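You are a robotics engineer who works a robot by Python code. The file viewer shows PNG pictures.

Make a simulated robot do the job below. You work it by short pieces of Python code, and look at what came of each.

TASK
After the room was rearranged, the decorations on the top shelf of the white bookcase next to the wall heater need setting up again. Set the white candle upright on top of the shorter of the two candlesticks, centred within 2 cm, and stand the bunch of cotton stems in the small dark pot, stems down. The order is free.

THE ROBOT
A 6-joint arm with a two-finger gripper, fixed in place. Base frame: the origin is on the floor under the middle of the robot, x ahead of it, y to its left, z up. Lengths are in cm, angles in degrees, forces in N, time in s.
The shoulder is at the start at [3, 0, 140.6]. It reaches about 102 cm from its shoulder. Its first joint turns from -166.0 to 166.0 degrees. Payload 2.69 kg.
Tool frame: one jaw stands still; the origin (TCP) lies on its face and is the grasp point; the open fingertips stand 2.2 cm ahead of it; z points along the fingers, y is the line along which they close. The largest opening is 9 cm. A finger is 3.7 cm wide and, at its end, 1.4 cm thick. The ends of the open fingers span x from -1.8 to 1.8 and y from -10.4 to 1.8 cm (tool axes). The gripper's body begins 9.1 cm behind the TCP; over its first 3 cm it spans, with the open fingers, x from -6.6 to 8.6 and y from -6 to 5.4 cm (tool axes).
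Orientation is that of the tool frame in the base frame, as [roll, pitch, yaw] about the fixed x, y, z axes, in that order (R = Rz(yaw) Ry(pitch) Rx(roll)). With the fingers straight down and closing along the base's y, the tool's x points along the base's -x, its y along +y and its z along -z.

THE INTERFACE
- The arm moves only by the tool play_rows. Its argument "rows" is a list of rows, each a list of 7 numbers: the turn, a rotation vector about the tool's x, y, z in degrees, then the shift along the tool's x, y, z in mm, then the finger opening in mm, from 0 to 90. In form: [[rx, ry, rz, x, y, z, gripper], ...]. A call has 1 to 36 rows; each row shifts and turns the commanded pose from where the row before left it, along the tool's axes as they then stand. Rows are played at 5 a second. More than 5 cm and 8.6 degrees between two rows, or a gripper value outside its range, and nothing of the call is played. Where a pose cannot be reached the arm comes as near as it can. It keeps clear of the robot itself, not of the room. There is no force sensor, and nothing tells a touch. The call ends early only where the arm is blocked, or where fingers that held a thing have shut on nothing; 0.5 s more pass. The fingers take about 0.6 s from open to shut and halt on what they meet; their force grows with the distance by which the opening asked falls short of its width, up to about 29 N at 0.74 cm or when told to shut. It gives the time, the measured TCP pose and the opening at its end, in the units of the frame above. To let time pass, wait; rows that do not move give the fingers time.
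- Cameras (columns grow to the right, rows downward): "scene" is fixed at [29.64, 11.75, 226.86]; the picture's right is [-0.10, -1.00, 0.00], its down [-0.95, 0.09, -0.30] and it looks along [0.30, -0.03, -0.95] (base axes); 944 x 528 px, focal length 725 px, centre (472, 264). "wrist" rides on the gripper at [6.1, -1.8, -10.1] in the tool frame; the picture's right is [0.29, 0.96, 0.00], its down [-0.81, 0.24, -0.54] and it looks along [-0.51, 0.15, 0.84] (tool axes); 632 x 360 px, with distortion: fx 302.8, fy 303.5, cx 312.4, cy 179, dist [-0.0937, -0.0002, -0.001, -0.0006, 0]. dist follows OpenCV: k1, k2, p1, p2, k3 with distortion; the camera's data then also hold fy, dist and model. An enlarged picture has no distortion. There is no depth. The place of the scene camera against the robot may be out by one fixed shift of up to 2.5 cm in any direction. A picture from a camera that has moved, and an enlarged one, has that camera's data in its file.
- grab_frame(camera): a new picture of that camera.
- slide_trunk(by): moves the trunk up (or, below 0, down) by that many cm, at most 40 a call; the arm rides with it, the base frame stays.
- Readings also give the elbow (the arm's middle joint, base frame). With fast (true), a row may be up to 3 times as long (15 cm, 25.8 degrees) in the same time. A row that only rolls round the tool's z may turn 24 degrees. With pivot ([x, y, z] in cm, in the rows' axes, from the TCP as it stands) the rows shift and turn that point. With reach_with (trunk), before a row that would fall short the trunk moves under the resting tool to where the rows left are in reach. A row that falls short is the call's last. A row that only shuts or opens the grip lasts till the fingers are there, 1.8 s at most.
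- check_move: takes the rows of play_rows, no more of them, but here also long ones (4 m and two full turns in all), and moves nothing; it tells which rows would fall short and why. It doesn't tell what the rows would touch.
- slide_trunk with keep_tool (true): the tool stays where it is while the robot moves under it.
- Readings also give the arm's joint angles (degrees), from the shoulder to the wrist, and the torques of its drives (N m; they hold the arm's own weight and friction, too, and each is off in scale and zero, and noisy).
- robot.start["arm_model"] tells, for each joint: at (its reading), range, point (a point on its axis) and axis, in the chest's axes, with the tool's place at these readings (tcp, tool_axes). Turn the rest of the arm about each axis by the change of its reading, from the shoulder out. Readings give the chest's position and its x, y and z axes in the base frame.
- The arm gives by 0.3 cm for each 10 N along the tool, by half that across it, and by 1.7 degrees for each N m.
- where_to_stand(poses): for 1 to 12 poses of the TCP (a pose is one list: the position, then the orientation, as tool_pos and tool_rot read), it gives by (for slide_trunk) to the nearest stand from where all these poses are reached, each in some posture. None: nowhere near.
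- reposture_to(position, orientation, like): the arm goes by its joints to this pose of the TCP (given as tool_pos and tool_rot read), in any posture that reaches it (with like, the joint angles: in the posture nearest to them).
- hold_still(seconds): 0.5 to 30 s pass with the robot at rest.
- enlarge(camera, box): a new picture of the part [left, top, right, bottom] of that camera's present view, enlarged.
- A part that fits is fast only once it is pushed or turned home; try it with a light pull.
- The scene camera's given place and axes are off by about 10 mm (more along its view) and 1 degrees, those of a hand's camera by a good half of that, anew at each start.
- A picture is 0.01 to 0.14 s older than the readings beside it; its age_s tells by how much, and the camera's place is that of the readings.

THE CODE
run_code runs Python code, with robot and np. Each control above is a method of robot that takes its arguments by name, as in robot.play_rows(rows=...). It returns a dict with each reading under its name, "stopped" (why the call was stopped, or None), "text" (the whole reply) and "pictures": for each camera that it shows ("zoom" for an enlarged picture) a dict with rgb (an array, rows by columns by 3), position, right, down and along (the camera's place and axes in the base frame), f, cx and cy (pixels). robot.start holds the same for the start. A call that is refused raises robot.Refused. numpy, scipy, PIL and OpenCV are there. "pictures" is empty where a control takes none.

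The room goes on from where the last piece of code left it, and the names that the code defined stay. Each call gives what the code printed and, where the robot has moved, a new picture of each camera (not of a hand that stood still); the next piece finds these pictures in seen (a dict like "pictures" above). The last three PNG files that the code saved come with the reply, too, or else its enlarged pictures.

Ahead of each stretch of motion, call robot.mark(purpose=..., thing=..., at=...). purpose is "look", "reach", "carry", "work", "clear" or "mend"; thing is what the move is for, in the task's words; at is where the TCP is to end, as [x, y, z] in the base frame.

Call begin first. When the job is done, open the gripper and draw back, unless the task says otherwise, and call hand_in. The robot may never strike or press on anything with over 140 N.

Request:
begin()

```text
The code runs in /workdir/runs/start0.
clock: 0.0
tool_pos: [41.76, -2.62, 168.99]
tool_rot: [180.0, -0.1, 180.0]
finger_gap: 8.98
joint angles: [3.8, -1.7, 0.0, 79.7, 0.0, 102.0, -3.8]
joint torques: [-0.06, -12.51, -0.17, -6.48, -0.01, -0.06, 0.13]
elbow: [6.0, -0.24, 181.4]
trunk travel left (down, up): [-47.5, 6.5]
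chest position: [0.29, 0.01, 140.56]
chest axes: [[1.0, 0.0, -0.0018], [0.0, 1.0, 0.0001], [0.0018, -0.0001, 1.0]]
at 0 s; pictures: scene, wrist
```

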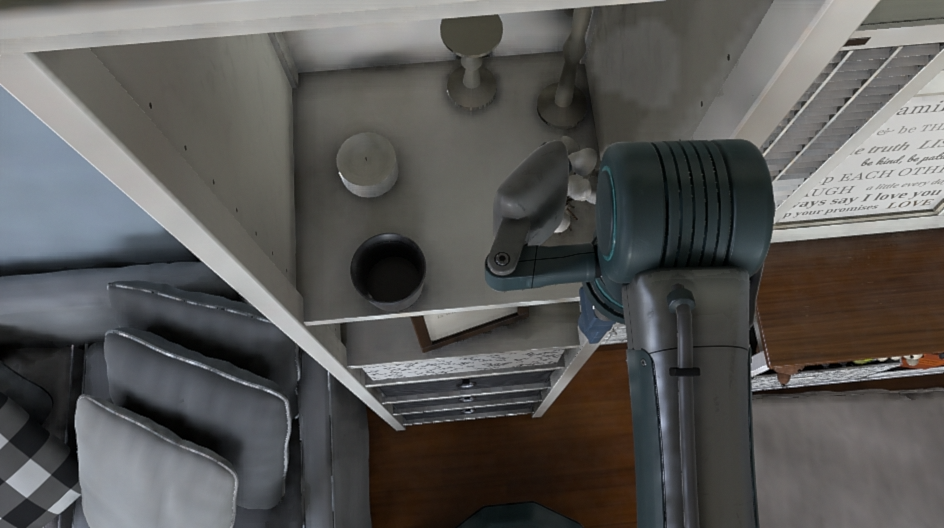

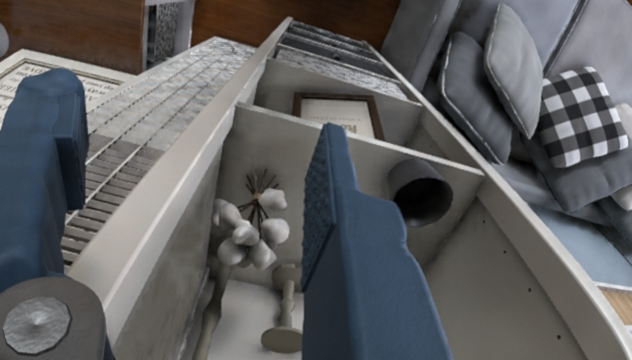

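```python
s=robot.start
print(s.keys())
print(s['arm_model'])
for k,p in s['pictures'].items():
    print(k,{a:b for a,b in p.items() if a!='rgb'})
print(s['text'])
r=robot.enlarge(camera='scene',box=[290,0,660,330])
r2=robot.enlarge(camera='wrist',box=[170,140,330,360])
```

```text
dict_keys(['stopped', 'text', 'clock', 'tool_pos', 'tool_rot', 'finger_gap', 'joint angles', 'joint torques', 'elbow', 'trunk travel left (down, up)', 'chest position', 'chest axes', 'pictures', 'arm_model'])
{'at': [3.78, -1.72, 0.0, 79.71, 0.0, 101.97, -3.78], 'range': [[-164.0, 164.0], [-84.0, 118.0], [0.0, 0.0], [2.0, 147.0], [-164.0, 164.0], [-115.0, 115.0], [-172.0, 172.0]], 'point': [[2.78, 0.02, -17.24], [2.75, 0.02, 0.07], [2.37, 0.04, 12.23], [5.41, -0.16, 40.74], [16.27, -0.87, 47.12], [41.11, -2.52, 52.46], [41.12, -2.52, 45.46]], 'axis': [[0.0018, -0.0001, -1.0], [0.0659, 0.9978, 0.0], [0.0, 0.0, 0.0], [0.0659, 0.9978, 0.0], [0.9756, -0.0645, 0.2099], [0.066, 0.9978, -0.0001], [0.0025, -0.0002, -1.0]], 'slides': [False, False, False, False, False, False, False], 'tcp': [41.17, -2.52, 28.66], 'tool_axes': [[-1.0, 0.0001, -0.0025], [0.0001, 1.0, -0.0002], [0.0025, -0.0002, -1.0]]}
scene {'position': array([ 29.64,  11.75, 226.86]), 'right': array([-0.0988, -0.9951,  0.    ]), 'down': array([-0.9494,  0.0943, -0.2994]), 'along': array([ 0.298 , -0.0296, -0.9541]), 'f': 725.3, 'cx': 472.0, 'cy': 264.0, 'age_s': 0.085}
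wrist {'position': array([ 35.71,  -4.3 , 178.96]), 'right': array([-0.2889,  0.9573,  0.0028]), 'down': array([0.8086, 0.2425, 0.5361]), 'along': array([ 0.5125,  0.1571, -0.8442]), 'f': 302.8, 'cx': 312.4, 'cy': 179.0, 'fy': 303.5, 'dist': array([-0.0937, -0.0002, -0.001 , -0.0006,  0.    ]), 'model': 'radial', 'age_s': 0.097}
clock: 0.0
tool_pos: [41.76, -2.62, 168.99]
tool_rot: [180.0, -0.1, 180.0]
finger_gap: 8.98
joint angles: [3.8, -1.7, 0.0, 79.7, 0.0, 102.0, -3.8]
joint torques: [-0.06, -12.51, -0.17, -6.48, -0.01, -0.06, 0.13]
elbow: [6.0, -0.24, 181.4]
trunk travel left (down, up): [-47.5, 6.5]
chest position: [0.29, 0.01, 140.56]
chest axes: [[1.0, 0.0, -0.0018], [0.0, 1.0, 0.0001], [0.0018, -0.0001, 1.0]]
at 0 s; pictures: 002_zoom.png, 003_zoom.png
```

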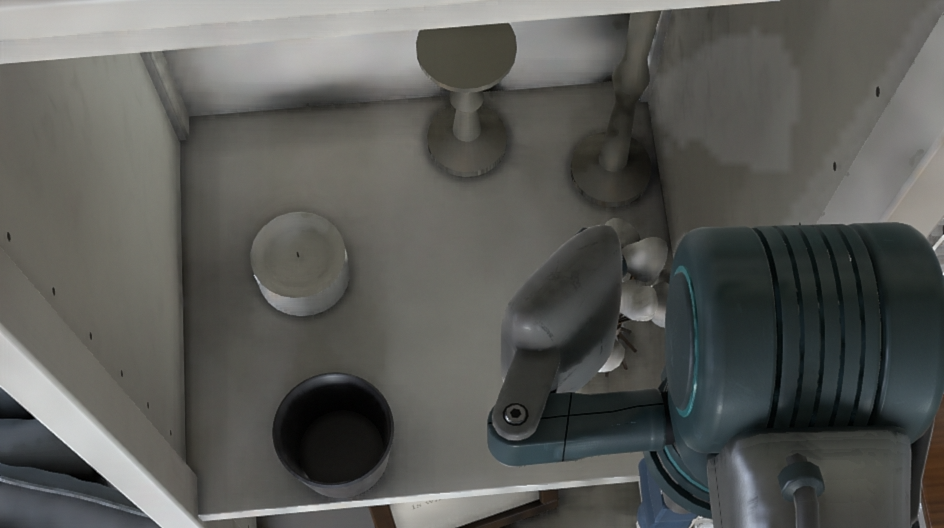

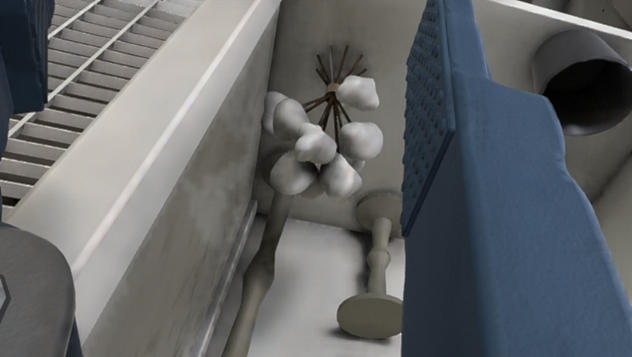

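```python
import cv2
from PIL import Image
from scipy.spatial.transform import Rotation as Rot
def ray(p,u,v):
    fy=p.get('fy',p['f'])
    if 'dist' in p and p['dist'] is not None:
        K=np.array([[p['f'],0,p['cx']],[0,fy,p['cy']],[0,0,1.]])
        x,y=cv2.undistortPointsIter(np.array([[[u,v]]],float),K,np.array(p['dist']),None,None,(3,100,1e-9))[0,0]
    else:
        x,y=(u-p['cx'])/p['f'],(v-p['cy'])/fy
    d=np.array(p['along'])+x*np.array(p['right'])+y*np.array(p['down'])
    return np.array(p['position'],float),d/np.linalg.norm(d)
def proj(p,X):
    X=np.atleast_2d(np.array(X,float))-p['position']
    z=X@p['along'];x=X@p['right']/z;y=X@p['down']/z
    if 'dist' in p and p['dist'] is not None:
        k1,k2,p1,p2,k3=p['dist'];r2=x*x+y*y;k=1+k1*r2+k2*r2**2+k3*r2**3
        x,y=x*k+2*p1*x*y+p2*(r2+2*x*x),y*k+p1*(r2+2*y*y)+2*p2*x*y
    return np.c_[p['cx']+p['f']*x,p['cy']+p.get('fy',p['f'])*y]
def tri(*rays):
    A=np.zeros((3,3));b=np.zeros(3)
    for o,d in rays:
        M=np.eye(3)-np.outer(d,d);A+=M;b+=M@o
    X=np.linalg.solve(A,b)
    return X.round(2),[round(float(np.linalg.norm(np.cross(X-o,d))),2) for o,d in rays]
def atz(p,u,v,z):
    o,d=ray(p,u,v);return (o+d*(z-o[2])/d[2]).round(2)
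S0=s['pictures']['scene'];W0=s['pictures']['wrist']
ZS=r['pictures']['zoom'];ZW=r2['pictures']['zoom']
for z in (ZS,ZW):print({a:b for a,b in z.items() if a!='rgb'})
Z1=robot.enlarge(camera='wrist',box=[200,160,310,280])['pictures']['zoom']
Z2=robot.enlarge(camera='wrist',box=[370,140,500,240])['pictures']['zoom']
Z3=robot.enlarge(camera='scene',box=[280,210,470,340])['pictures']['zoom']
```

```text
{'position': array([ 29.64,  11.75, 226.86]), 'right': array([-0.0988, -0.9951,  0.    ]), 'down': array([-0.9494,  0.0943, -0.2994]), 'along': array([ 0.298 , -0.0296, -0.9541]), 'f': 1160.5, 'cx': 467.2, 'cy': 422.4, 'age_s': 0.085}
{'position': array([ 35.71,  -4.3 , 178.96]), 'right': array([-0.2889,  0.9573,  0.0028]), 'down': array([0.8086, 0.2425, 0.5361]), 'along': array([ 0.5125,  0.1571, -0.8442]), 'f': 465.4, 'cx': 418.4, 'cy': 61.0, 'age_s': 0.097}
at 0 s; pictures: 004_zoom.png, 005_zoom.png, 006_zoom.png
```

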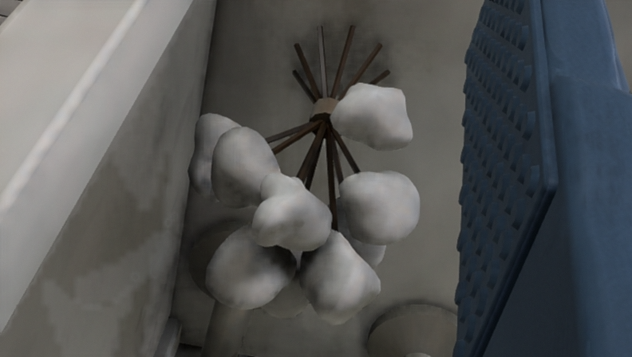

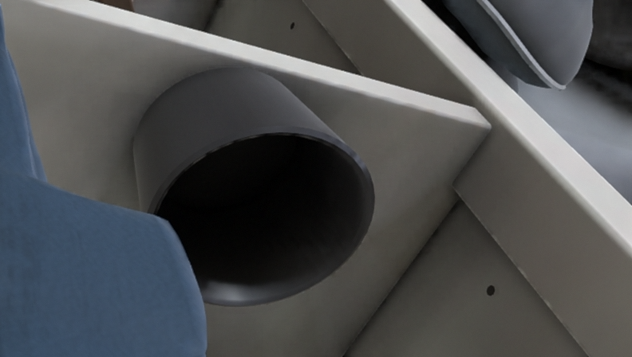

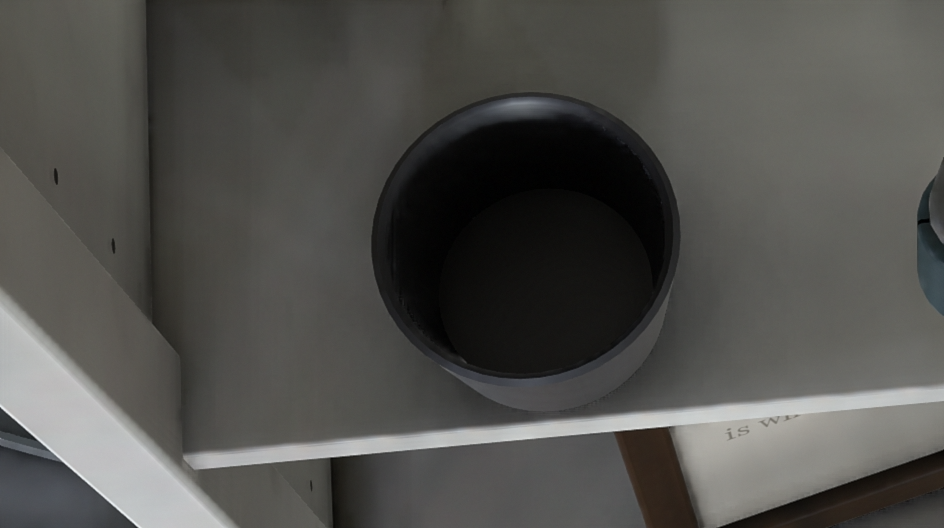

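```python
print('shelf FL',tri(ray(Z3,184,456),ray(Z2,491,127)))
print('frame/shelf',tri(ray(Z3,181,354),ray(Z2,453,186)))
print('peg',tri(ray(Z3,113,245),ray(Z2,490,290)))
print('pot rim c',tri(ray(Z3,526,238),ray(Z2,263,217)))
print('stick top c',tri(ray(ZS,466,47),ray(ZW,373,314)))
print('stick base c',tri(ray(ZS,467,138),ray(ZW,381,211)))
print('back right',tri(ray(ZS,648,101),ray(ZW,257,202)))
Z4=robot.enlarge(camera='scene',box=[420,0,620,140])['pictures']['zoom']
Z5=robot.enlarge(camera='scene',box=[310,115,430,215])['pictures']['zoom']
Z6=robot.enlarge(camera='wrist',box=[190,250,330,360])['pictures']['zoom']
```

```text
shelf FL (array([ 51.99,  30.78, 137.5 ]), [0.01, 0.01])
frame/shelf (array([ 55.22,  30.68, 137.89]), [0.06, 0.06])
peg (array([ 57.47,  31.57, 142.67]), [0.11, 0.11])
pot rim c (array([ 56.28,  19.19, 143.35]), [0.15, 0.15])
stick top c (array([ 83.02,   5.88, 151.88]), [0.78, 0.78])
stick base c (array([ 83.5 ,   5.85, 138.18]), [0.7, 0.7])
back right (array([ 83.93,  -9.61, 140.39]), [0.43, 0.43])
at 0 s; pictures: 007_zoom.png, 008_zoom.png, 009_zoom.png
```

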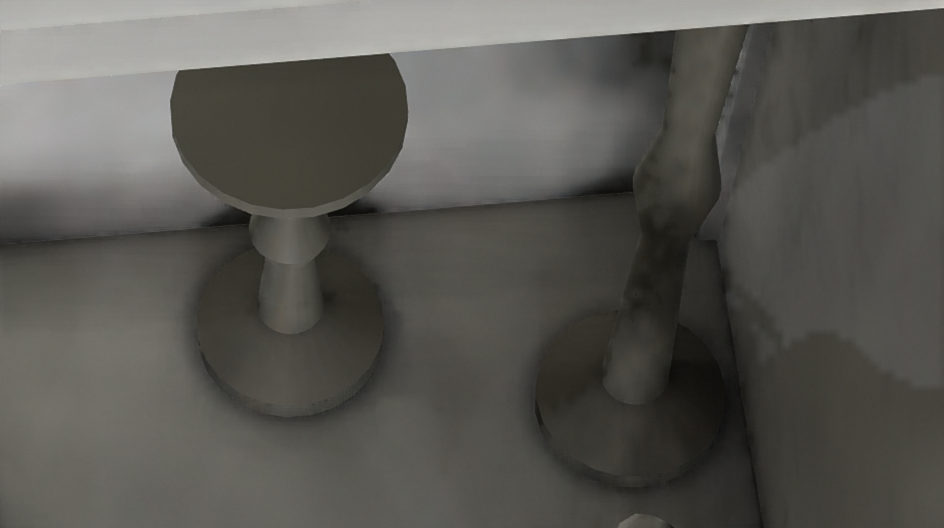

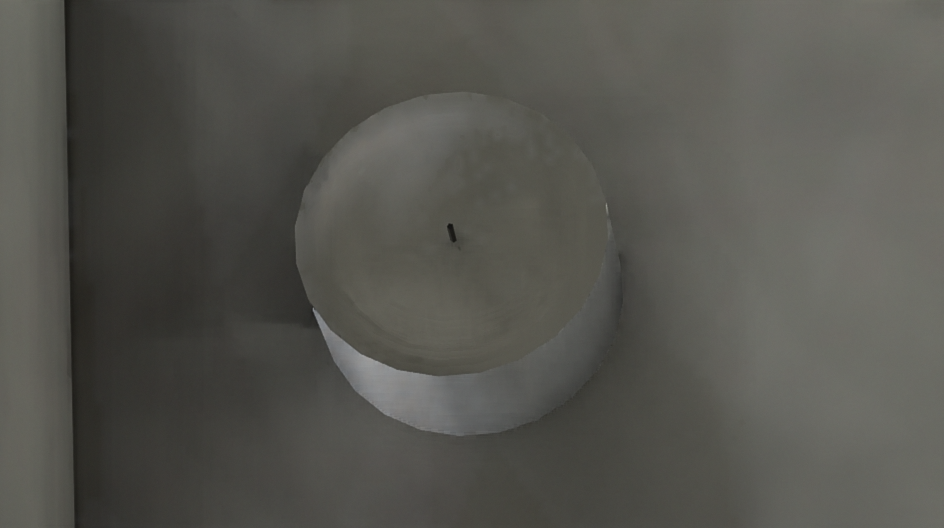

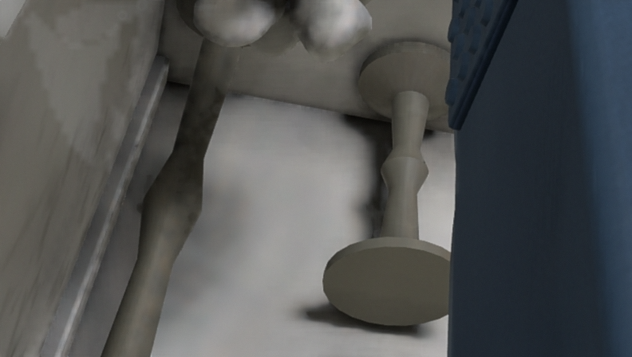

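```python
zs=137.5
for n,(p,u,v) in dict(FL=(Z3,184,456),Fmid=(ZS,640,475),BL=(ZS,188,117),BR=(Z4,640,192),BR2=(Z4,718,241),Rw=(Z4,762,525),Lw=(ZS,182,200),Lw2=(ZS,185,440),
  wFR=(W0,236,104),wFL=(Z2,491,127),wRw=(Z1,202,110),wRw2=(Z1,217,0),wRw3=(Z1,172,315),wBR=(Z6,168,84),wB=(Z6,440,131),
  st1=(Z1,294,72),st2=(Z1,297,45),st3=(Z1,321,27),st4=(Z1,352,27),st5=(Z1,380,45),st6=(Z1,388,72),
  candle_front=(Z5,466,435),candle_r=(Z5,622,290),potfront=(Z3,550,411),
  sb_front=(Z4,290,416),sb_l=(Z4,197,332),sb_r=(Z4,385,332),tb_front=(Z4,632,487),tb_l=(Z4,535,402),tb_r=(Z4,726,402),wsb_f=(Z6,412,40),wsb_l=(Z6,359,78)).items():
    print(n,atz(p,u,v,zs))
for z in (141,142,143,144,145):
    a=[atz(Z5,*q,z) for q in [(296,240),(609,230),(455,92),(448,375)]]
    b=[atz(Z3,*q,z) for q in [(372,242),(680,236),(528,92),(525,380)]]
    print(z,'candle',np.mean(a,0),np.linalg.norm(a[0]-a[1]),np.linalg.norm(a[2]-a[3]),a[3],' pot',np.mean(b,0),np.linalg.norm(b[0]-b[1]))
for z in (150,151,152,153,154,155):
    a=[atz(Z4,*q,z) for q in [(170,108),(408,108),(289,210)]]
    print(z,(a[0]+a[1])/2,np.linalg.norm(a[0]-a[1]),atz(Z6,393,286,z))
def atx(p,u,v,x):
    o,d=ray(p,u,v);return (o+d*(x-o[0])/d[0]).round(2)
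print('top frame',atx(S0,30,53,52),atx(S0,660,2,52),atx(S0,92,47,55),atx(S0,826,0,55),atx(S0,870,5,52))
```

```text
FL [ 51.98  30.78 137.5 ]
Fmid [ 51.83  -4.27 137.5 ]
BL [ 88.    30.64 137.5 ]
BR [ 87.86  -7.26 137.5 ]
BR2 [ 85.47  -9.88 137.5 ]
Rw [ 73.63  -9.75 137.5 ]
Lw [ 79.89  31.37 137.5 ]
Lw2 [ 58.32  31.68 137.5 ]
wFR [ 51.98 -10.55 137.5 ]
wFL [ 52.    30.78 137.5 ]
wRw [ 69.18 -11.32 137.5 ]
wRw2 [ 61.66 -11.44 137.5 ]
wRw3 [ 87.12 -11.15 137.5 ]
wBR [ 90.18 -10.24 137.5 ]
wB [ 89.72   9.03 137.5 ]
st1 [ 65.04  -6.69 137.5 ]
st2 [ 63.23  -6.85 137.5 ]
st3 [ 61.71  -5.8  137.5 ]
st4 [ 61.23  -4.19 137.5 ]
st5 [ 61.91  -2.47 137.5 ]
st6 [ 63.53  -1.63 137.5 ]
candle_front [ 68.14  21.71 137.5 ]
candle_r [ 71.73  17.52 137.5 ]
potfront [ 52.29  19.39 137.5 ]
sb_front [ 79.73   6.81 137.5 ]
sb_l [ 83.55   9.9  137.5 ]
sb_r [ 82.86   2.96 137.5 ]
tb_front [ 75.62  -5.28 137.5 ]
tb_l [ 79.41  -2.2  137.5 ]
tb_r [ 78.72  -9.19 137.5 ]
wsb_f [ 81.16   4.75 137.5 ]
wsb_l [ 85.83   2.21 137.5 ]
141 candle [ 72.02    21.3575 141.    ] 7.695615634892376 7.652777273643859 [ 68.25  21.66 141.  ]  pot [ 56.9375  19.4475 141.    ] 9.38842372286211
142 candle [ 71.525  21.245 142.   ] 7.605162720152673 7.563048327228915 [ 67.8   21.55 142.  ]  pot [ 56.6175  19.3575 142.    ] 9.268791722765162
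143 candle [ 71.0325  21.13   143.    ] 7.515344303490028 7.472543074482745 [ 67.35  21.43 143.  ]  pot [ 56.3     19.2675 143.    ] 9.168315003314405
144 candle [ 70.5375  21.02   144.    ] 7.434870543593881 7.382817890209672 [ 66.9   21.32 144.  ]  pot [ 55.985   19.1825 144.    ] 9.057869506677607
145 candle [ 70.045   20.9075 145.    ] 7.335073278434238 7.292311019148864 [ 66.45  21.2  145.  ]  pot [ 55.665   19.0875 145.    ] 8.947424210352382
150 [ 84.005   6.415 150.   ] 7.808059938294532 [ 87.92   6.14 150.  ]
151 [ 83.3     6.485 151.   ] 7.707561222591749 [ 86.11   5.78 151.  ]
152 [ 82.595   6.555 152.   ] 7.607062507959298 [ 84.31   5.42 152.  ]
153 [ 81.885   6.625 153.   ] 7.507556193595889 [ 82.51   5.06 153.  ]
154 [ 81.175   6.69  154.   ] 7.396113844445608 [ 80.7   4.7 154. ]
155 [ 80.47   6.76 155.  ] 7.295615121427391 [ 78.9    4.34 155.  ]
top frame [ 52.    31.11 196.3 ] [5.2000e+01 6.0000e-02 1.9612e+02] [ 55.    30.3  192.27] [ 55.   -11.66 190.86] [ 52.   -11.63 194.36]
at 0 s; pictures: none, as the robot has not moved
```

```python
Z7=robot.enlarge(camera='scene',box=[460,120,800,360])['pictures']['zoom']
Z8=robot.enlarge(camera='wrist',box=[0,40,460,360])['pictures']['zoom']
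Z9=robot.enlarge(camera='scene',box=[520,125,640,245])['pictures']['zoom']
```

```text
at 0 s; pictures: 010_zoom.png, 011_zoom.png, 012_zoom.png
```

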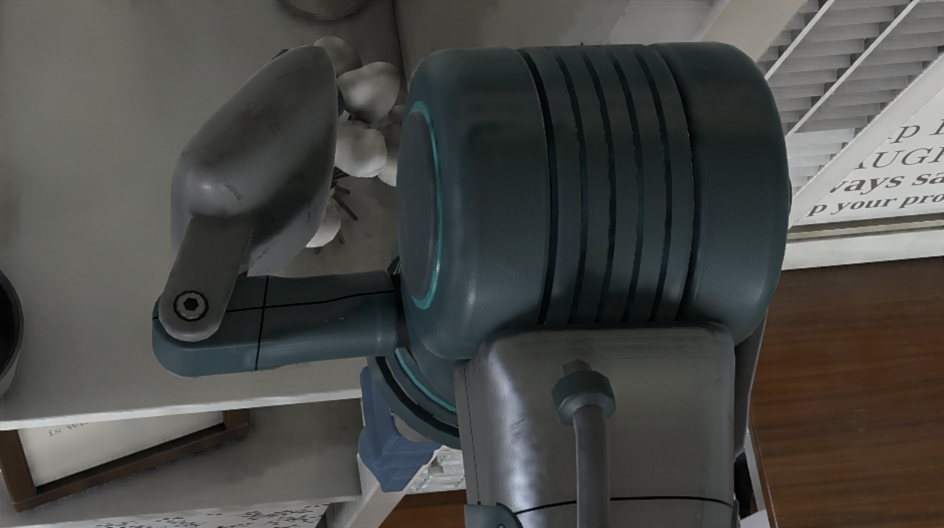

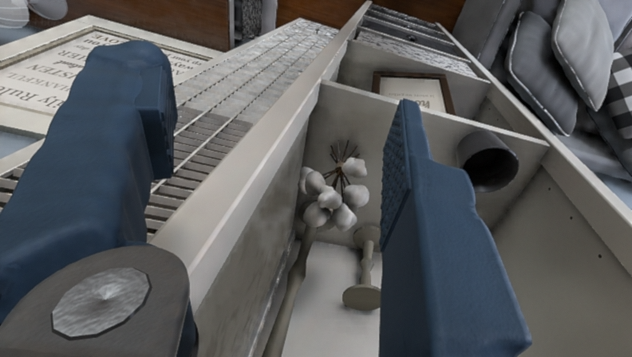

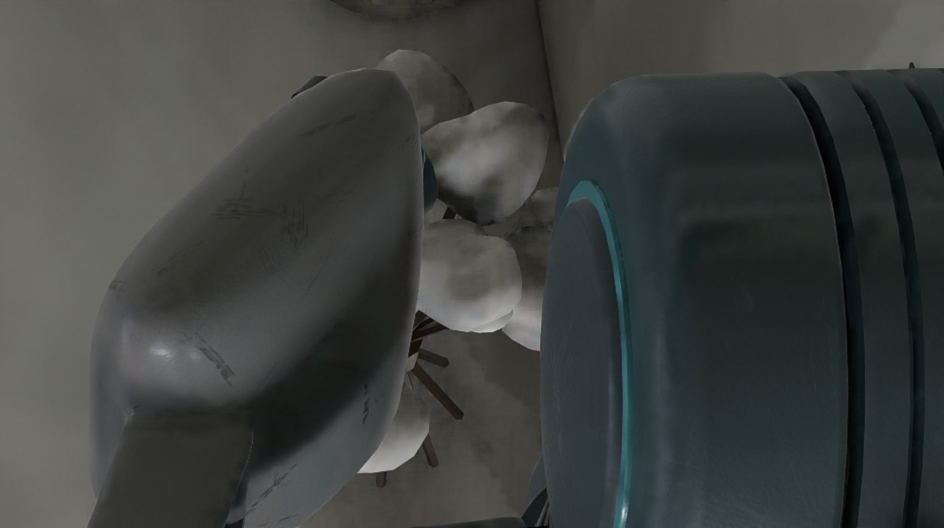

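```python
for a,b in [((461,416),(297,45)),((434,464),(321,27)),((381,485),(352,27)),((447,363),(294,72)),((468,275),(290,212)),((488,162),(250,268)),((385,425),(372,116)),((420,95),(280,295))]:
    print(a,b,tri(ray(Z9,*a),ray(Z1,*b)))
def Rof(rpy): return Rot.from_euler('xyz',rpy,degrees=True).as_matrix()
def Rty(tilt,yaw,roll=0):
    R0=np.diag([-1.,1,-1])
    return Rot.from_euler('z',yaw,degrees=True).as_matrix()@Rot.from_euler('y',-tilt,degrees=True).as_matrix()@R0@Rot.from_euler('z',roll,degrees=True).as_matrix()
P=np.array(s['tool_pos']);R=Rof(s['tool_rot'])
def tocam_tool(p,P,R):
    q=dict(p);q['position']=R.T@(p['position']-P)
    for k in('right','down','along'):q[k]=R.T@p[k]
    return q
WT=tocam_tool(W0,P,R);Z8T=tocam_tool(Z8,P,R)
print({k:WT[k] for k in('position','right','down','along')})
def camat(P,R):
    q=dict(WT);q['position']=P+R@WT['position']
    for k in('right','down','along'):q[k]=R@WT[k]
    return q
Za=robot.enlarge(camera='wrist',box=[0,55,160,235])['pictures']['zoom']
Zb=robot.enlarge(camera='wrist',box=[260,110,440,310])['pictures']['zoom']
```

```text
(461, 416) (297, 45) (array([ 62.56,  -6.13, 137.81]), [0.79, 0.79])
(434, 464) (321, 27) (array([ 61.32,  -5.15, 137.35]), [0.77, 0.77])
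(381, 485) (352, 27) (array([ 60.99,  -3.54, 137.  ]), [0.8, 0.8])
(447, 363) (294, 72) (array([ 64.2 ,  -5.93, 138.03]), [0.81, 0.81])
(468, 275) (290, 212) (array([ 61.06,  -4.11, 152.08]), [0.77, 0.77])
(488, 162) (250, 268) (array([ 63.72,  -5.  , 152.95]), [0.87, 0.87])
(385, 425) (372, 116) (array([ 58.92,  -1.97, 147.46]), [0.55, 0.55])
(420, 95) (280, 295) (array([ 66.35,  -3.67, 151.73]), [0.78, 0.78])
{'position': array([ 6.06739171, -1.68      , -9.95942558]), 'right': array([ 0.28890445,  0.9573    , -0.00229577]), 'down': array([-0.8076631 ,  0.2425    , -0.53751046]), 'along': array([-0.51397263,  0.1571    ,  0.84330423])}
at 0 s; pictures: 013_zoom.png, 014_zoom.png
```

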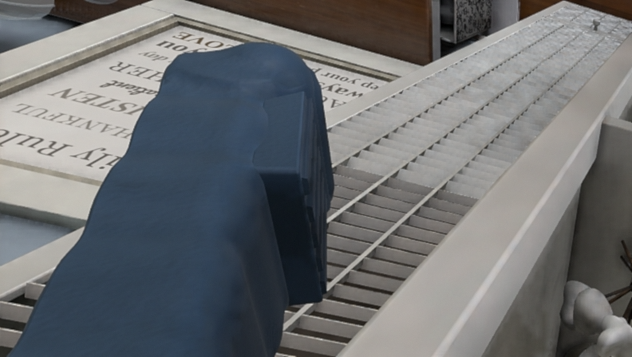

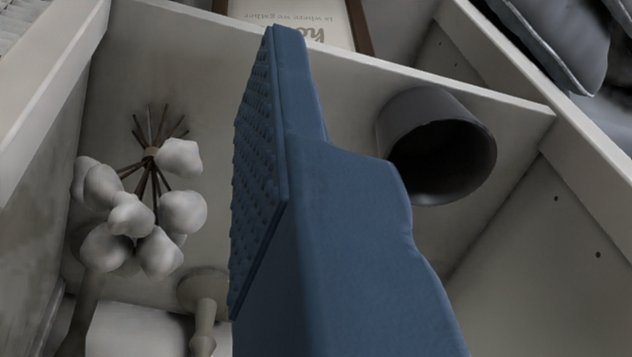

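```python
def aty(p,u,v,y):
    o,d=ray(p,u,v);return (o+d*(y-o[1])/d[1]).round(2)
ZaT=tocam_tool(Za,P,R);ZbT=tocam_tool(Zb,P,R)
for q in [(267,27),(280,202),(230,318),(235,125)]:print('fixed',q,aty(ZbT,*q,0))
for q in [(303,92),(299,175),(322,300),(333,190),(300,55),(260,170)]:
    print('mov',q,[atx(ZaT,*q,x) for x in (1.8,1.2,0,-1.2,-1.8)])
print('hinge',[atx(WT,37,323,x) for x in (1.8,2.5,3)])
AM=s['arm_model']
def fk(q,chest):
    T=np.eye(4);pts=[];Ts=[]
    for i in range(7):
        a=np.array(AM['axis'][i]);p=np.array(AM['point'][i])
        pts.append((T@np.r_[p,1])[:3]+chest)
        if np.linalg.norm(a)>0:
            Rm=Rot.from_rotvec(a/np.linalg.norm(a)*np.radians(q[i]-AM['at'][i])).as_matrix()
            M=np.eye(4);M[:3,:3]=Rm;M[:3,3]=p-Rm@p;T=T@M
        Ts.append(T.copy())
    return (T@np.r_[AM['tcp'],1])[:3]+chest,T[:3,:3]@np.array(AM['tool_axes']).T,np.array(pts),Ts
from scipy.optimize import least_squares
def ik(P,R,q0,chest):
    def f(q):
        p,r,_,_=fk(q,chest);return np.r_[p-P,30*Rot.from_matrix(r@R.T).as_rotvec(),q[2]]
    return least_squares(f,np.array(q0,float)).x
ch=np.array(s['chest position']);q=s['joint angles']
for Pp,t,y in [((52,9,160),25,25),((58,14,156),30,40),((68.7,23.2,140.3),30,60),((82,9.8,155.3),30,10)]:
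    q=ik(np.array(Pp),Rty(t,y),q,ch);_,_,pts,Ts=fk(q,ch)
    side=[np.array([41.3,9.8,187])-ch,np.array([49,5,186])-ch,np.array([45,9.3,186])-ch]
    print(Pp,q.round(0),'elbow',pts[3].round(0),'wrist',pts[5].round(0))
    for j in (5,6):print('   ',j,[((Ts[j]@np.r_[x,1])[:3]+ch).round(1) for x in side])
    print('   ',proj(camat(np.array(Pp),Rty(t,y)),[(72,21.3,139.5),(82.5,6,152.5),(64,-4,147),(56,19,143)]).round(0).tolist())
```

```text
fixed (267, 27) [2.05 0.   0.63]
fixed (280, 202) [ 1.97  0.   -4.92]
fixed (230, 318) [-0.35  0.   -4.97]
fixed (235, 125) [-0.42  0.    0.41]
mov (303, 92) [array([ 1.8 , -7.72, -1.53]), array([ 1.2 , -8.57, -0.35]), array([ -0.  , -10.27,   2.02]), array([ -1.2 , -11.97,   4.39]), array([ -1.8 , -12.82,   5.57])]
mov (299, 175) [array([ 1.8 , -6.26, -3.86]), array([ 1.2, -6.9, -3. ]), array([ 0.  , -8.19, -1.29]), array([-1.2 , -9.47,  0.43]), array([ -1.8 , -10.12,   1.29])]
mov (322, 300) [array([ 1.8 , -4.71, -5.9 ]), array([ 1.2 , -5.13, -5.33]), array([ 0.  , -5.99, -4.18]), array([-1.2 , -6.84, -3.04]), array([-1.8 , -7.26, -2.47])]
mov (333, 190) [array([ 1.8 , -5.76, -4.01]), array([ 1.2 , -6.33, -3.17]), array([ 0.  , -7.48, -1.5 ]), array([-1.2 , -8.63,  0.18]), array([-1.8 , -9.2 ,  1.01])]
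mov (300, 55) [array([ 1.8 , -8.7 , -0.11]), array([ 1.2 , -9.68,  1.27]), array([  0.  , -11.66,   4.04]), array([ -1.2 , -13.63,   6.81]), array([ -1.8 , -14.62,   8.2 ])]
mov (260, 170) [array([ 1.8 , -6.65, -3.96]), array([ 1.2 , -7.35, -3.11]), array([ 0.  , -8.74, -1.42]), array([ -1.2 , -10.14,   0.26]), array([ -1.8 , -10.84,   1.11])]
hinge [array([ 1.8 , -4.09, -8.09]), array([ 2.5, -3.7, -8.4]), array([ 3.  , -3.41, -8.61])]
(52, 9, 160) [ -7.  -2.  -0.  98.   9.  61. -21.] elbow [  5.   0. 181.] wrist [ 43.   5. 182.]
    5 [array([ 43.1,  17.9, 177.6]), array([ 51.3,  14.1, 179.2]), array([ 46.9,  17.9, 178.1])]
    6 [array([ 39.9,  16.9, 176.1]), array([ 48.6,  15.7, 178.4]), array([ 43.5,  18.1, 176.7])]
    [[303.0, 146.0], [136.0, 206.0], [96.0, 16.0], [384.0, 92.0]]
(58, 14, 156) [ -8.   7.   0.  95.  19.  54. -40.] elbow [ 12.   1. 180.] wrist [ 49.   6. 177.]
    5 [array([ 49.6,  19.9, 175. ]), array([ 57.6,  15.7, 175.8]), array([ 53.4,  19.8, 175.5])]
    6 [array([ 43.2,  17.6, 171.3]), array([ 51.8,  18.6, 174.3]), array([ 46.4,  19.6, 172.3])]
    [[266.0, 99.0], [16.0, 147.0], [177.0, 31.0], [402.0, 42.0]]
(68.7, 23.2, 140.3) [-12.  33.  -0.  81.  30.  49. -64.] elbow [ 28.   5. 173.] wrist [ 63.  13. 161.]
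    5 [array([ 63.5,  26.6, 161. ]), array([ 71.5,  22.2, 160. ]), array([ 67.4,  26.3, 160.8])]
    6 [array([ 53.5,  21.6, 155.6]), array([ 61.3,  25.4, 158.6]), array([ 55.8,  24.5, 156.6])]
    [[217.0, 136.0], [-1421.0, 361.0], [384.0, 326.0], [308.0, 176.0]]
(82, 9.8, 155.3) [-7. 44. -0. 38.  2. 68. -4.] elbow [ 34.   4. 167.] wrist [ 70.   8. 176.]
    5 [array([ 71. ,  20.4, 170.6]), array([ 78.9,  16.9, 173.6]), array([ 74.7,  20.5, 171.6])]
    6 [array([ 71. ,  20.4, 170.6]), array([ 78.9,  16.9, 173.6]), array([ 74.7,  20.5, 171.6])]
    [[585.0, -53.0], [230.0, 95.0], [-450.0, -3382.0], [828049.0, -715948.0]]
at 0 s; pictures: none, as the robot has not moved
```

```python
from scipy.interpolate import PchipInterpolator, CubicSpline
CMD=dict(P=np.array(s['tool_pos']),R=Rof(s['tool_rot']),g=90.)
def plan(wps,g=None,step=3.0,ang=6.0,nmin=3):
    Ps=[CMD['P']]+[np.array(w[0],float) for w in wps];Rs=[CMD['R']]+[w[1] for w in wps]
    rv=[Rot.from_matrix(Rs[0].T@x).as_rotvec() for x in Rs]
    d=[0]+[max(np.linalg.norm(Ps[i+1]-Ps[i])/step,np.degrees(Rot.from_matrix(Rs[i].T@Rs[i+1]).magnitude())/ang,1e-3) for i in range(len(wps))]
    t=np.cumsum(d);fP=PchipInterpolator(t,np.array(Ps));fR=PchipInterpolator(t,np.array(rv))
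    n=max(nmin,int(np.ceil(t[-1]+2)))
    w=np.minimum(1,np.minimum(np.arange(n)+1,n-np.arange(n))/3.);u=np.cumsum(w)/w.sum()
    rows=[];poses=[];p0,r0=Ps[0],Rs[0];g1=CMD['g'] if g is None else g
    for k in u:
        p=fP(k*t[-1]);r_=Rs[0]@Rot.from_rotvec(fR(k*t[-1])).as_matrix()
        rows.append([float(x) for x in np.r_[np.degrees(Rot.from_matrix(r0.T@r_).as_rotvec()),10*r0.T@(p-p0),np.clip(CMD['g']+(g1-CMD['g'])*k,0,90)]])
        poses.append((p,r_));p0,r0=p,r_
    return rows,poses
LAST={}
def play(rows,poses):
    o=robot.play_rows(rows=rows);LAST.update(o)
    CMD.update(P=poses[-1][0],R=poses[-1][1],g=rows[-1][6])
    print(o['text']);print('stopped',o['stopped'],'err',(np.array(o['tool_pos'])-CMD['P']).round(2),np.degrees(Rot.from_matrix(CMD['R'].T@Rof(o['tool_rot'])).as_rotvec()).round(2))
    return o
for Pp,t,y in [((54,13,155),28,28),((52,14,153),30,25),((52,14,155),25,25),((53,14,152),30,30)]:
    print(Pp,proj(camat(np.array(Pp),Rty(t,y)),[(72,25,139.5),(72,17.5,139.5),(82.5,6,152.5),(82.5,6,138),(64,-4,137.5),(64,-4,154),(56,19,143)]).round(0).tolist())
```

```text
(54, 13, 155) [[300.0, 156.0], [251.0, 125.0], [73.0, 210.0], [132.0, 104.0], [83.0, -85.0], [-53.0, 77.0], [372.0, 84.0]]
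(52, 14, 153) [[292.0, 166.0], [240.0, 138.0], [72.0, 227.0], [127.0, 119.0], [55.0, -53.0], [-62.0, 127.0], [347.0, 102.0]]
(52, 14, 155) [[290.0, 171.0], [240.0, 143.0], [72.0, 228.0], [130.0, 127.0], [71.0, -47.0], [-61.0, 101.0], [344.0, 97.0]]
(53, 14, 152) [[280.0, 167.0], [228.0, 136.0], [42.0, 224.0], [105.0, 109.0], [44.0, -78.0], [40.0, 135.0], [349.0, 107.0]]
at 0 s; pictures: none, as the robot has not moved
```

```python
rows,poses=plan([((53,11,157),Rty(25,27))])
c=robot.check_move(rows=rows);print(c['text'])
robot.mark(purpose='reach',thing='white candle',at=[68.5,23.3,140.6])
o=play(rows,poses)
```

```text
every row is in reach
clock: 3.2
tool_pos: [52.76, 10.76, 157.13]
tool_rot: [-179.9, 24.9, -153.0]
finger_gap: 8.98
joint angles: [-8.8, -0.7, 0.0, 100.3, 9.0, 56.9, -21.7]
joint torques: [0.01, -13.52, -0.2, -7.42, 0.13, -0.62, 0.1]
elbow: [6.45, 0.56, 181.09]
joints allow a turn about the tool's z of: [190.0, -150.0]
trunk travel left (down, up): [-47.5, 6.5]
chest position: [0.29, 0.06, 140.56]
chest axes: [[1.0, 0.0, -0.0017], [0.0, 1.0, -0.0002], [0.0017, 0.0002, 1.0]]
stopped None err [-0.24 -0.24  0.13] [ 0.1  0.1 -0. ]
at 3 s; pictures: scene, wrist
```

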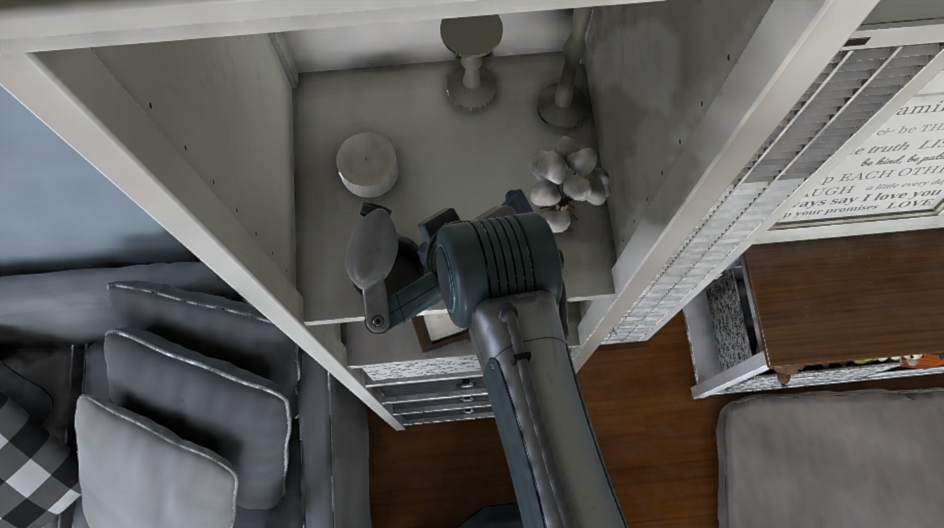

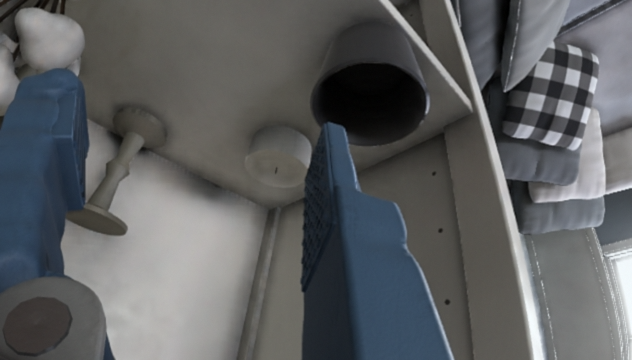

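```python
S1=seen['scene'];W1=seen['wrist'];P1=np.array(o['tool_pos']);R1=Rof(o['tool_rot'])
print(tocam_tool(W1,P1,R1)['position'],W1['position'])
A1=robot.enlarge(camera='wrist',box=[225,118,335,198]);print(A1['text'],A1.keys());A1=A1['pictures']['zoom']
A2=robot.enlarge(camera='wrist',box=[50,95,190,245])['pictures']['zoom']
A3=robot.enlarge(camera='wrist',box=[290,10,490,160])['pictures']['zoom']
print(A1['position'])
a=tocam_tool(S0,P,R);b=tocam_tool(S1,P1,R1)
print('screw',tri(ray(a,502,259),ray(b,377,322)))
print('tip',tri(ray(a,558,141),ray(b,380,209)))
```

```text
[  6.04338007  -1.65217756 -10.06773394] [ 44.84   4.89 163.72]
4.43 times; it has an f, cx and cy of its own dict_keys(['stopped', 'text', '4.43 times; it has an f, cx and cy of its own', 'pictures'])
[ 44.84   4.89 163.72]
screw (array([ -1.14,  10.99, -15.7 ]), [0.22, 0.22])
tip (array([ -8.57,   6.46, -15.96]), [0.32, 0.32])
at 3 s; pictures: 018_zoom.png, 019_zoom.png, 020_zoom.png
```

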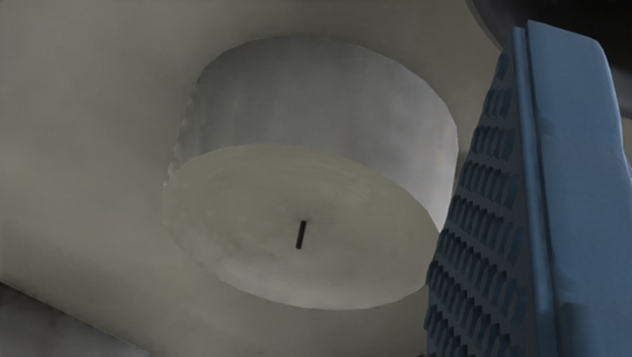

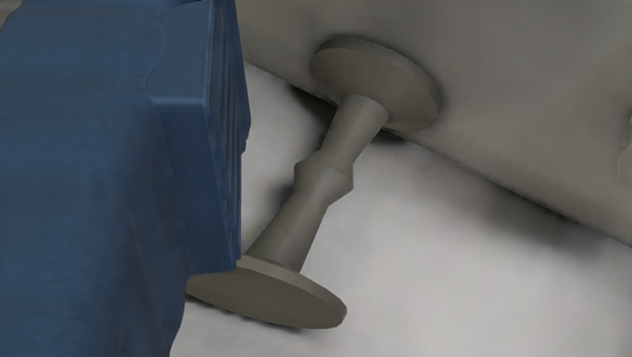

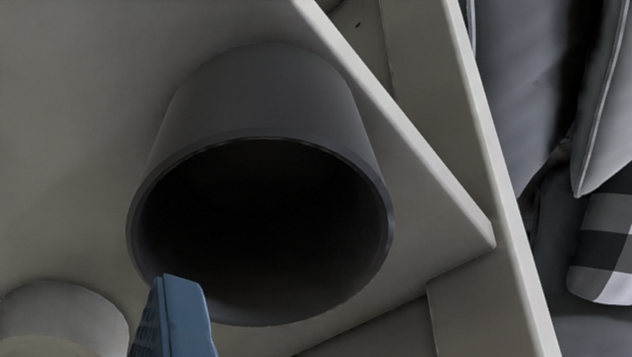

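```python
B1=robot.enlarge(camera='scene',box=[500,125,640,245])['pictures']['zoom']
B2=robot.enlarge(camera='scene',box=[330,180,640,350])['pictures']['zoom']
A4=robot.enlarge(camera='wrist',box=[250,150,520,330])['pictures']['zoom']
```

```text
at 3 s; pictures: 021_zoom.png, 022_zoom.png, 023_zoom.png
```

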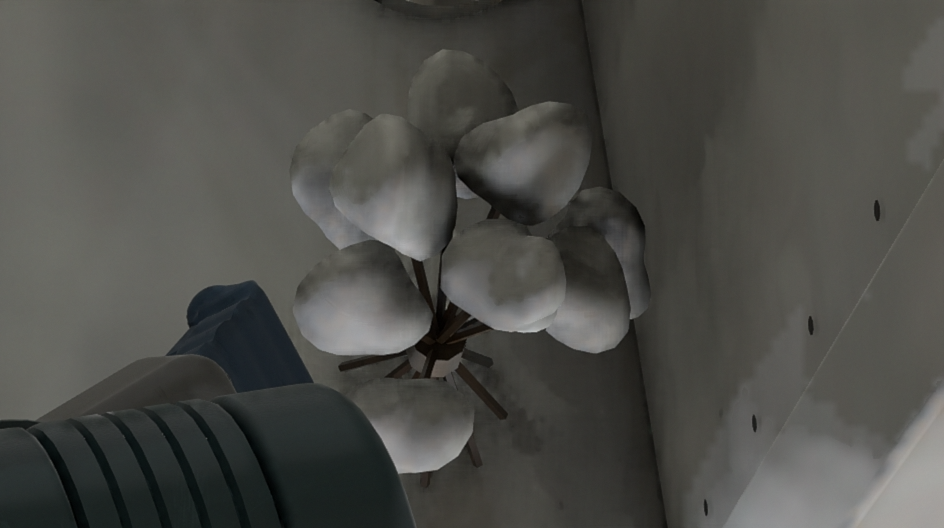

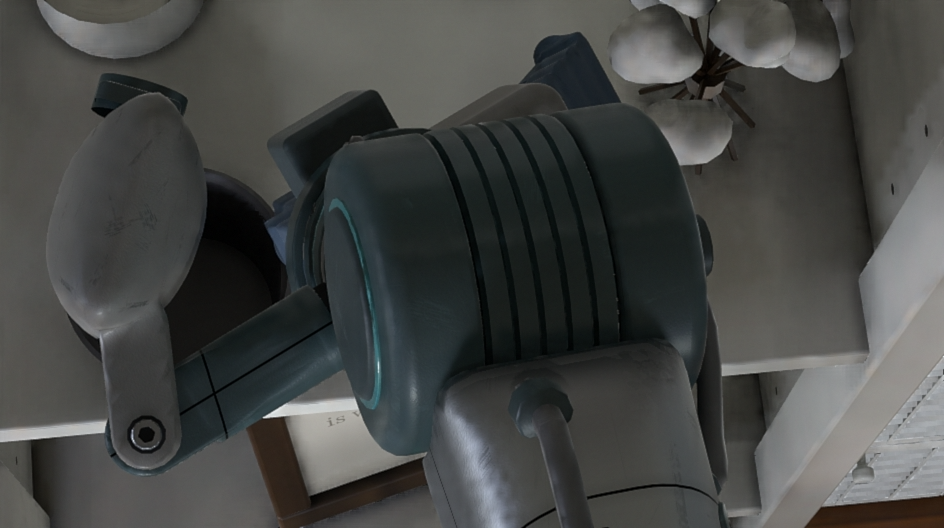

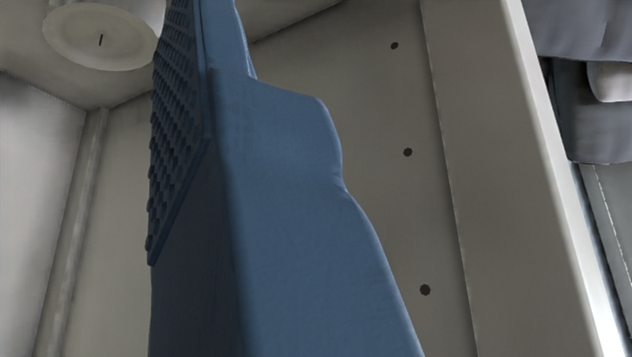

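```python
PTS={
'FL':[(Z3,184,456),(Z2,491,127),(A3,496,246)],
'fs':[(Z3,181,354),(Z2,453,186),(A3,426,284)],
'peg1':[(Z3,113,245),(Z2,490,290),(A4,394,45)],
'peg2':[(Z3,56,176),(Zb,598,254),(A4,407,152)],
'peg3':[(ZS,122,373),(W0,529,290),(A4,425,289)],
'wick0':[(Z5,453,241),(A1,304,221)],'wick1':[(Z5,450,225),(A1,299,248)],
'FR':[(B2,868,353),(W0,236,105)],
'st2':[(Z9,461,416),(Z1,297,45)],'st3':[(Z9,434,464),(Z1,321,27)],'st4':[(Z9,381,485),(Z1,352,27)],'st1':[(Z9,447,363),(Z1,294,72)],'st6':[(B1,340,367),(Z1,388,72)],
}
CIR={
('candle','top'):[(Z5,[(296,240),(609,230),(455,92),(448,375),(350,345),(560,331)]),(A1,[(163,200),(200,155),(270,143),(350,160),(420,207),(400,298),(340,310),(260,296),(190,255)])],
('candle','bot'):[(Z5,[(466,435),(622,290),(380,412),(560,402)]),(A1,[(215,60),(260,39),(310,35),(380,54),(430,87)])],
('stick','top'):[(Z4,[(170,108),(408,112),(289,210),(390,56),(177,71)]),(Z6,[(323,285),(392,326),(385,246),(350,316),(440,318)]),(A2,[(346,315),(320,328),(260,320),(200,300),(240,267),(300,285)])],
('stick','bot'):[(Z4,[(290,416),(225,390),(355,390)]),(Z6,[(412,40),(378,48)]),(A2,[(350,34),(400,52),(430,77)])],
('pot','top'):[(Z3,[(372,242),(680,236),(528,92),(525,380)]),(Z2,[(374,200),(290,128),(235,306),(150,210)]),(A3,[(126,230),(394,220),(260,326),(255,131)])],
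('pot','bot'):[(Z3,[(550,411),(620,388)]),(Z2,[(235,68),(170,91),(140,124)]),(A3,[(270,42),(205,65),(325,62)])],
}
INIT={'candle':[72,21.3,141.3,3.8,3.8],'stick':[82.5,6,152.5,3.8,3.5],'pot':[56.2,19.2,143.4,4.6,3.9]}
Cw=np.array([WT['right'],WT['down'],WT['along']]).T
def cor(p,x):
    sc=p['position'][2]>220;c=x[:6] if sc else x[6:12]
    C=np.array([p['right'],p['down'],p['along']]).T
    q={k:v for k,v in p.items()};q['position']=p['position']+C@c[:3]
    C=C@Rot.from_rotvec(np.radians(c[3:])).as_matrix()
    q['right'],q['down'],q['along']=C.T;return q
TH=np.linspace(0,2*np.pi,181)
def circ(cx,cy,z,r): return np.c_[cx+r*np.cos(TH),cy+r*np.sin(TH),np.full_like(TH,z)]
def cdist(uv,pts):
    out=[]
    for q in pts:
        m=(uv[1:]+uv[:-1])/2;i=np.argmin(((m-q)**2).sum(1));t=uv[i+1]-uv[i];t/=np.linalg.norm(t);e=q-uv[i]
        out.append(t[0]*e[1]-t[1]*e[0])
    return np.array(out)
def sig(p): return np.hypot(1.5,p['f']*(0.0005 if p['position'][2]>220 else 0.002))
def BA():
    names=list(PTS);objs=list(INIT)
    x0=np.r_[np.zeros(12),137.5,np.concatenate([INIT[k] for k in objs]),np.concatenate([tri(*[ray(*a) for a in PTS[n]])[0] for n in names])]
    k0=13+5*len(objs)
    def f(x):
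        res=[x[:3]/np.array([1,1,1.5]),x[3:6]/0.8,x[6:9]/0.45,x[9:12]/0.5]
        for i,n in enumerate(names):
            X=x[k0+3*i:k0+3*i+3]
            for p,u,v in PTS[n]:res.append((proj(cor(p,x),X)[0]-(u,v))/sig(p))
            if n in('FL','fs','FR'):res.append([(X[2]-x[12])/0.15])
            if n[:2]=='st':res.append([(X[2]-x[12]-0.1)/0.15])
        for (ob,part),L in CIR.items():
            a=x[13+5*objs.index(ob):][:5]
            C=circ(a[0],a[1],a[2],a[3]) if part=='top' else circ(a[0],a[1],x[12],a[4])
            for p,pts in L:res.append(cdist(proj(cor(p,x),C),np.array(pts,float))/sig(p))
        return np.concatenate(res)
    sol=least_squares(f,x0,loss='soft_l1');x=sol.x
    sd=np.sqrt(np.diag(np.linalg.pinv(sol.jac.T@sol.jac)))
    print('rms',np.sqrt(np.mean(sol.fun**2)).round(2),'max',np.abs(sol.fun).max().round(1),'scene',x[:6].round(2),'wrist',x[6:12].round(2),'shelf',x[12].round(2),sd[12].round(2))
    out={}
    for i,k in enumerate(objs):out[k]=x[13+5*i:18+5*i];print(k,out[k].round(2),sd[13+5*i:18+5*i].round(2))
    for i,n in enumerate(names):out[n]=x[k0+3*i:k0+3*i+3];print(n,out[n].round(2),end='; ')
    print();return x,out
XC,G=BA()
Zc=tocam_tool(cor(Zb,XC),P,R);print(Zc['position'])
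for q in [(267,27),(280,202),(230,318),(235,125)]:print('fixed',q,aty(Zc,*q,0))
Zc=tocam_tool(cor(Za,XC),P,R)
for q in [(303,92),(299,175),(322,300),(333,190),(300,55)]:print('mov',q,[atx(Zc,*q,x) for x in (1.8,1.3,-1.3,-1.8)])
```

```text
rms 0.99 max 9.4 scene [ 1.55  0.47 -0.71  0.48 -0.07 -0.42] wrist [ 0.06 -0.03  0.09 -0.45  0.12 -0.05] shelf 140.29 0.48
candle [ 70.89  19.81 143.87   3.75   3.74] [0.33 0.4  0.45 0.04 0.06]
stick [ 81.95   5.37 153.71   3.78   3.31] [0.39 0.45 0.43 0.04 0.14]
pot [ 55.38  17.61 146.14   4.44   3.76] [0.25 0.37 0.47 0.05 0.1 ]
FL [ 51.22  28.85 140.22]; fs [ 54.42  28.88 140.37]; peg1 [ 56.6   29.83 144.83]; peg2 [ 56.58  29.83 151.23]; peg3 [ 56.58  29.84 157.62]; wick0 [ 70.85  19.82 143.48]; wick1 [ 70.81  19.78 144.4 ]; FR [ 51.29  -9.79 140.28]; st2 [ 61.57  -6.45 140.41]; st3 [ 60.16  -5.47 140.41]; st4 [ 59.67  -3.87 140.4 ]; st1 [ 63.26  -6.27 140.41]; st6 [ 63.5   -1.82 140.35]; 
[ 6.06239484 -1.61310553 -9.86634345]
fixed (267, 27) [ 2.23  0.   -0.  ]
fixed (280, 202) [ 2.15  0.   -5.14]
fixed (230, 318) [-0.02  0.   -5.21]
fixed (235, 125) [-0.06  0.   -0.24]
mov (303, 92) [array([ 1.8 , -7.51, -1.6 ]), array([ 1.3 , -8.2 , -0.63]), array([ -1.3 , -11.8 ,   4.41]), array([ -1.8 , -12.49,   5.38])]
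mov (299, 175) [array([ 1.8 , -6.1 , -3.86]), array([ 1.3 , -6.63, -3.16]), array([-1.3 , -9.36,  0.5 ]), array([-1.8 , -9.89,  1.21])]
mov (322, 300) [array([ 1.8 , -4.59, -5.86]), array([ 1.3 , -4.94, -5.39]), array([-1.3 , -6.76, -2.95]), array([-1.8 , -7.11, -2.48])]
mov (333, 190) [array([ 1.8 , -5.61, -4.01]), array([ 1.3 , -6.08, -3.32]), array([-1.3 , -8.52,  0.25]), array([-1.8 , -8.99,  0.94])]
mov (300, 55) [array([ 1.8 , -8.44, -0.23]), array([ 1.3 , -9.24,  0.9 ]), array([ -1.3 , -13.41,   6.78]), array([ -1.8 , -14.21,   7.91])]
at 3 s; pictures: none, as the robot has not moved
```

```python
def report():
    for n in PTS:
        print(n,[(proj(cor(p,XC),G[n])[0]-(u,v)).round(1).tolist() for p,u,v in PTS[n]])
    for (ob,part),L in CIR.items():
        a=G[ob];C=circ(a[0],a[1],a[2],a[3]) if part=='top' else circ(a[0],a[1],XC[12],a[4])
        print(ob,part,[cdist(proj(cor(p,XC),C),np.array(pts,float)).round(0).tolist() for p,pts in L])
report()
for n in ['FL','fs','peg1','peg2','peg3']:print(n,tri(*[ray(*a) for a in PTS[n][1:]]))
for p in (Z1,Z2,Z6,A1,A2,A3,A4,Zb):print(p['f'],p.get('fy'),p['cx'],p['cy'])
```

```text
FL [[0.6, 0.9], [0.2, 0.3], [-0.4, 1.5]]
fs [[-0.7, 0.1], [-1.3, 0.0], [0.1, -0.7]]
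peg1 [[-0.1, 0.4], [-0.2, 0.5], [-0.2, 0.0]]
peg2 [[0.1, -0.0], [-0.0, 1.0], [0.4, -0.5]]
peg3 [[0.0, 0.3], [0.7, 0.0], [-0.5, -0.0]]
wick0 [[0.7, -0.7], [1.9, -0.1]]
wick1 [[0.1, -0.1], [0.3, -0.0]]
FR [[0.2, -0.1], [0.7, -0.1]]
st2 [[-0.3, -0.4], [-0.2, -1.3]]
st3 [[-0.2, -0.5], [-0.0, -1.2]]
st4 [[0.5, -0.9], [1.9, -1.5]]
st1 [[-0.0, -0.5], [0.3, -1.2]]
st6 [[-0.8, 1.7], [-11.5, 21.7]]
candle top [[-0.0, 1.0, 0.0, 0.0, 0.0, 0.0], [-1.0, 1.0, 1.0, -1.0, -3.0, -1.0, 1.0, 0.0, -1.0]]
candle bot [[1.0, 0.0, 2.0, -2.0], [-1.0, -0.0, 1.0, -1.0, -1.0]]
stick top [[-1.0, -1.0, -0.0, -1.0, 1.0], [1.0, 1.0, 0.0, 1.0, -0.0], [3.0, -1.0, 1.0, 1.0, -1.0, 2.0]]
stick bot [[0.0, -2.0, -1.0], [1.0, 1.0], [4.0, 1.0, -0.0]]
pot top [[1.0, 0.0, -1.0, -4.0], [-0.0, 0.0, -1.0, 1.0], [1.0, 1.0, -1.0, -1.0]]
pot bot [[0.0, 2.0], [0.0, -2.0, -1.0], [2.0, -2.0, -1.0]]
FL (array([ 51.24,  29.11, 139.53]), [0.04, 0.04])
fs (array([ 54.62,  29.39, 139.49]), [0.09, 0.09])
peg1 (array([ 56.48,  29.6 , 144.68]), [0.09, 0.09])
peg2 (array([ 56.34,  29.34, 151.26]), [0.12, 0.12])
peg3 (array([ 56.4 ,  29.32, 157.59]), [0.03, 0.03])
883.5 None 487.6 55.7
1038.1 None -120.1 138.5
901.3 None 481.2 -212.4
1342.2 None 461.3 272.6
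657.6 None 764.7 199.6
667.4 None 130.5 399.3
556.0 None 167.1 55.6
524.6 None 247.3 121.8
at 3 s; pictures: none, as the robot has not moved
```

```python
del PTS['st6'];XC,G=BA()
def tt(p,Pp,Rr):return tocam_tool(cor(p,XC),Pp,Rr)
print('screw',tri(ray(tt(Z7,P,R),190,305),ray(tt(B2,P1,R1),146,433)))
print('tip',tri(ray(tt(Z7,P,R),315,46),ray(tt(B2,P1,R1),155,94)))
print('loopL',tri(ray(tt(Z9,P,R),314,77),ray(tt(B2,P1,R1),104,74)))
print('loopL2',tri(ray(tt(Z9,P,R),292,97),ray(tt(B2,P1,R1),92,108)))
print('loopR',tri(ray(tt(Z9,P,R),436,175),ray(tt(B2,P1,R1),186,98)))
print('neck',tri(ray(tt(Z7,P,R),191,214),ray(tt(B2,P1,R1),101,330)))
print('seam',tri(ray(tt(Z7,P,R),263,307),ray(tt(B2,P1,R1),215,393)))
print('fingertip',[atz(tt(B2,P1,R1),578,33,z) for z in (0,1,2)])
C1=robot.enlarge(camera='scene',box=[335,190,470,340])['pictures']['zoom']
```

```text
rms 0.49 max 1.9 scene [ 1.54  0.46 -0.77  0.5  -0.06 -0.47] wrist [ 0.04 -0.05  0.11 -0.48  0.14 -0.06] shelf 140.26 0.17
candle [ 70.93  19.82 143.85   3.75   3.75] [0.33 0.36 0.14 0.04 0.06]
stick [ 82.03   5.38 153.68   3.79   3.32] [0.38 0.44 0.01 0.04 0.14]
pot [ 55.41  17.62 146.12   4.44   3.76] [0.25 0.3  0.2  0.05 0.1 ]
FL [ 51.24  28.86 140.19]; fs [ 54.44  28.89 140.35]; peg1 [ 56.62  29.85 144.81]; peg2 [ 56.6   29.85 151.21]; peg3 [ 56.6   29.86 157.6 ]; wick0 [ 70.9   19.83 143.45]; wick1 [ 70.85  19.79 144.37]; FR [ 51.34  -9.82 140.25]; st2 [ 61.63  -6.47 140.38]; st3 [ 60.21  -5.48 140.38]; st4 [ 59.72  -3.89 140.37]; st1 [ 63.32  -6.29 140.38]; 
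screw (array([ -0.57,   9.65, -16.92]), [0.14, 0.14])
tip (array([ -7.92,   5.23, -17.29]), [0.2, 0.2])
loopL (array([ -8.92,   5.88, -15.27]), [0.16, 0.16])
loopL2 (array([ -8.31,   6.49, -15.9 ]), [0.02, 0.02])
loopR (array([ -7.32,   4.26, -14.9 ]), [0.11, 0.11])
neck (array([ -3.38,   9.31, -16.55]), [0.15, 0.15])
seam (array([ -0.47,   7.61, -16.48]), [0.14, 0.14])
fingertip [array([ -1.89, -10.22,   0.  ]), array([ -1.78, -10.5 ,   1.  ]), array([ -1.66, -10.78,   2.  ])]
at 3 s; pictures: 024_zoom.png
```

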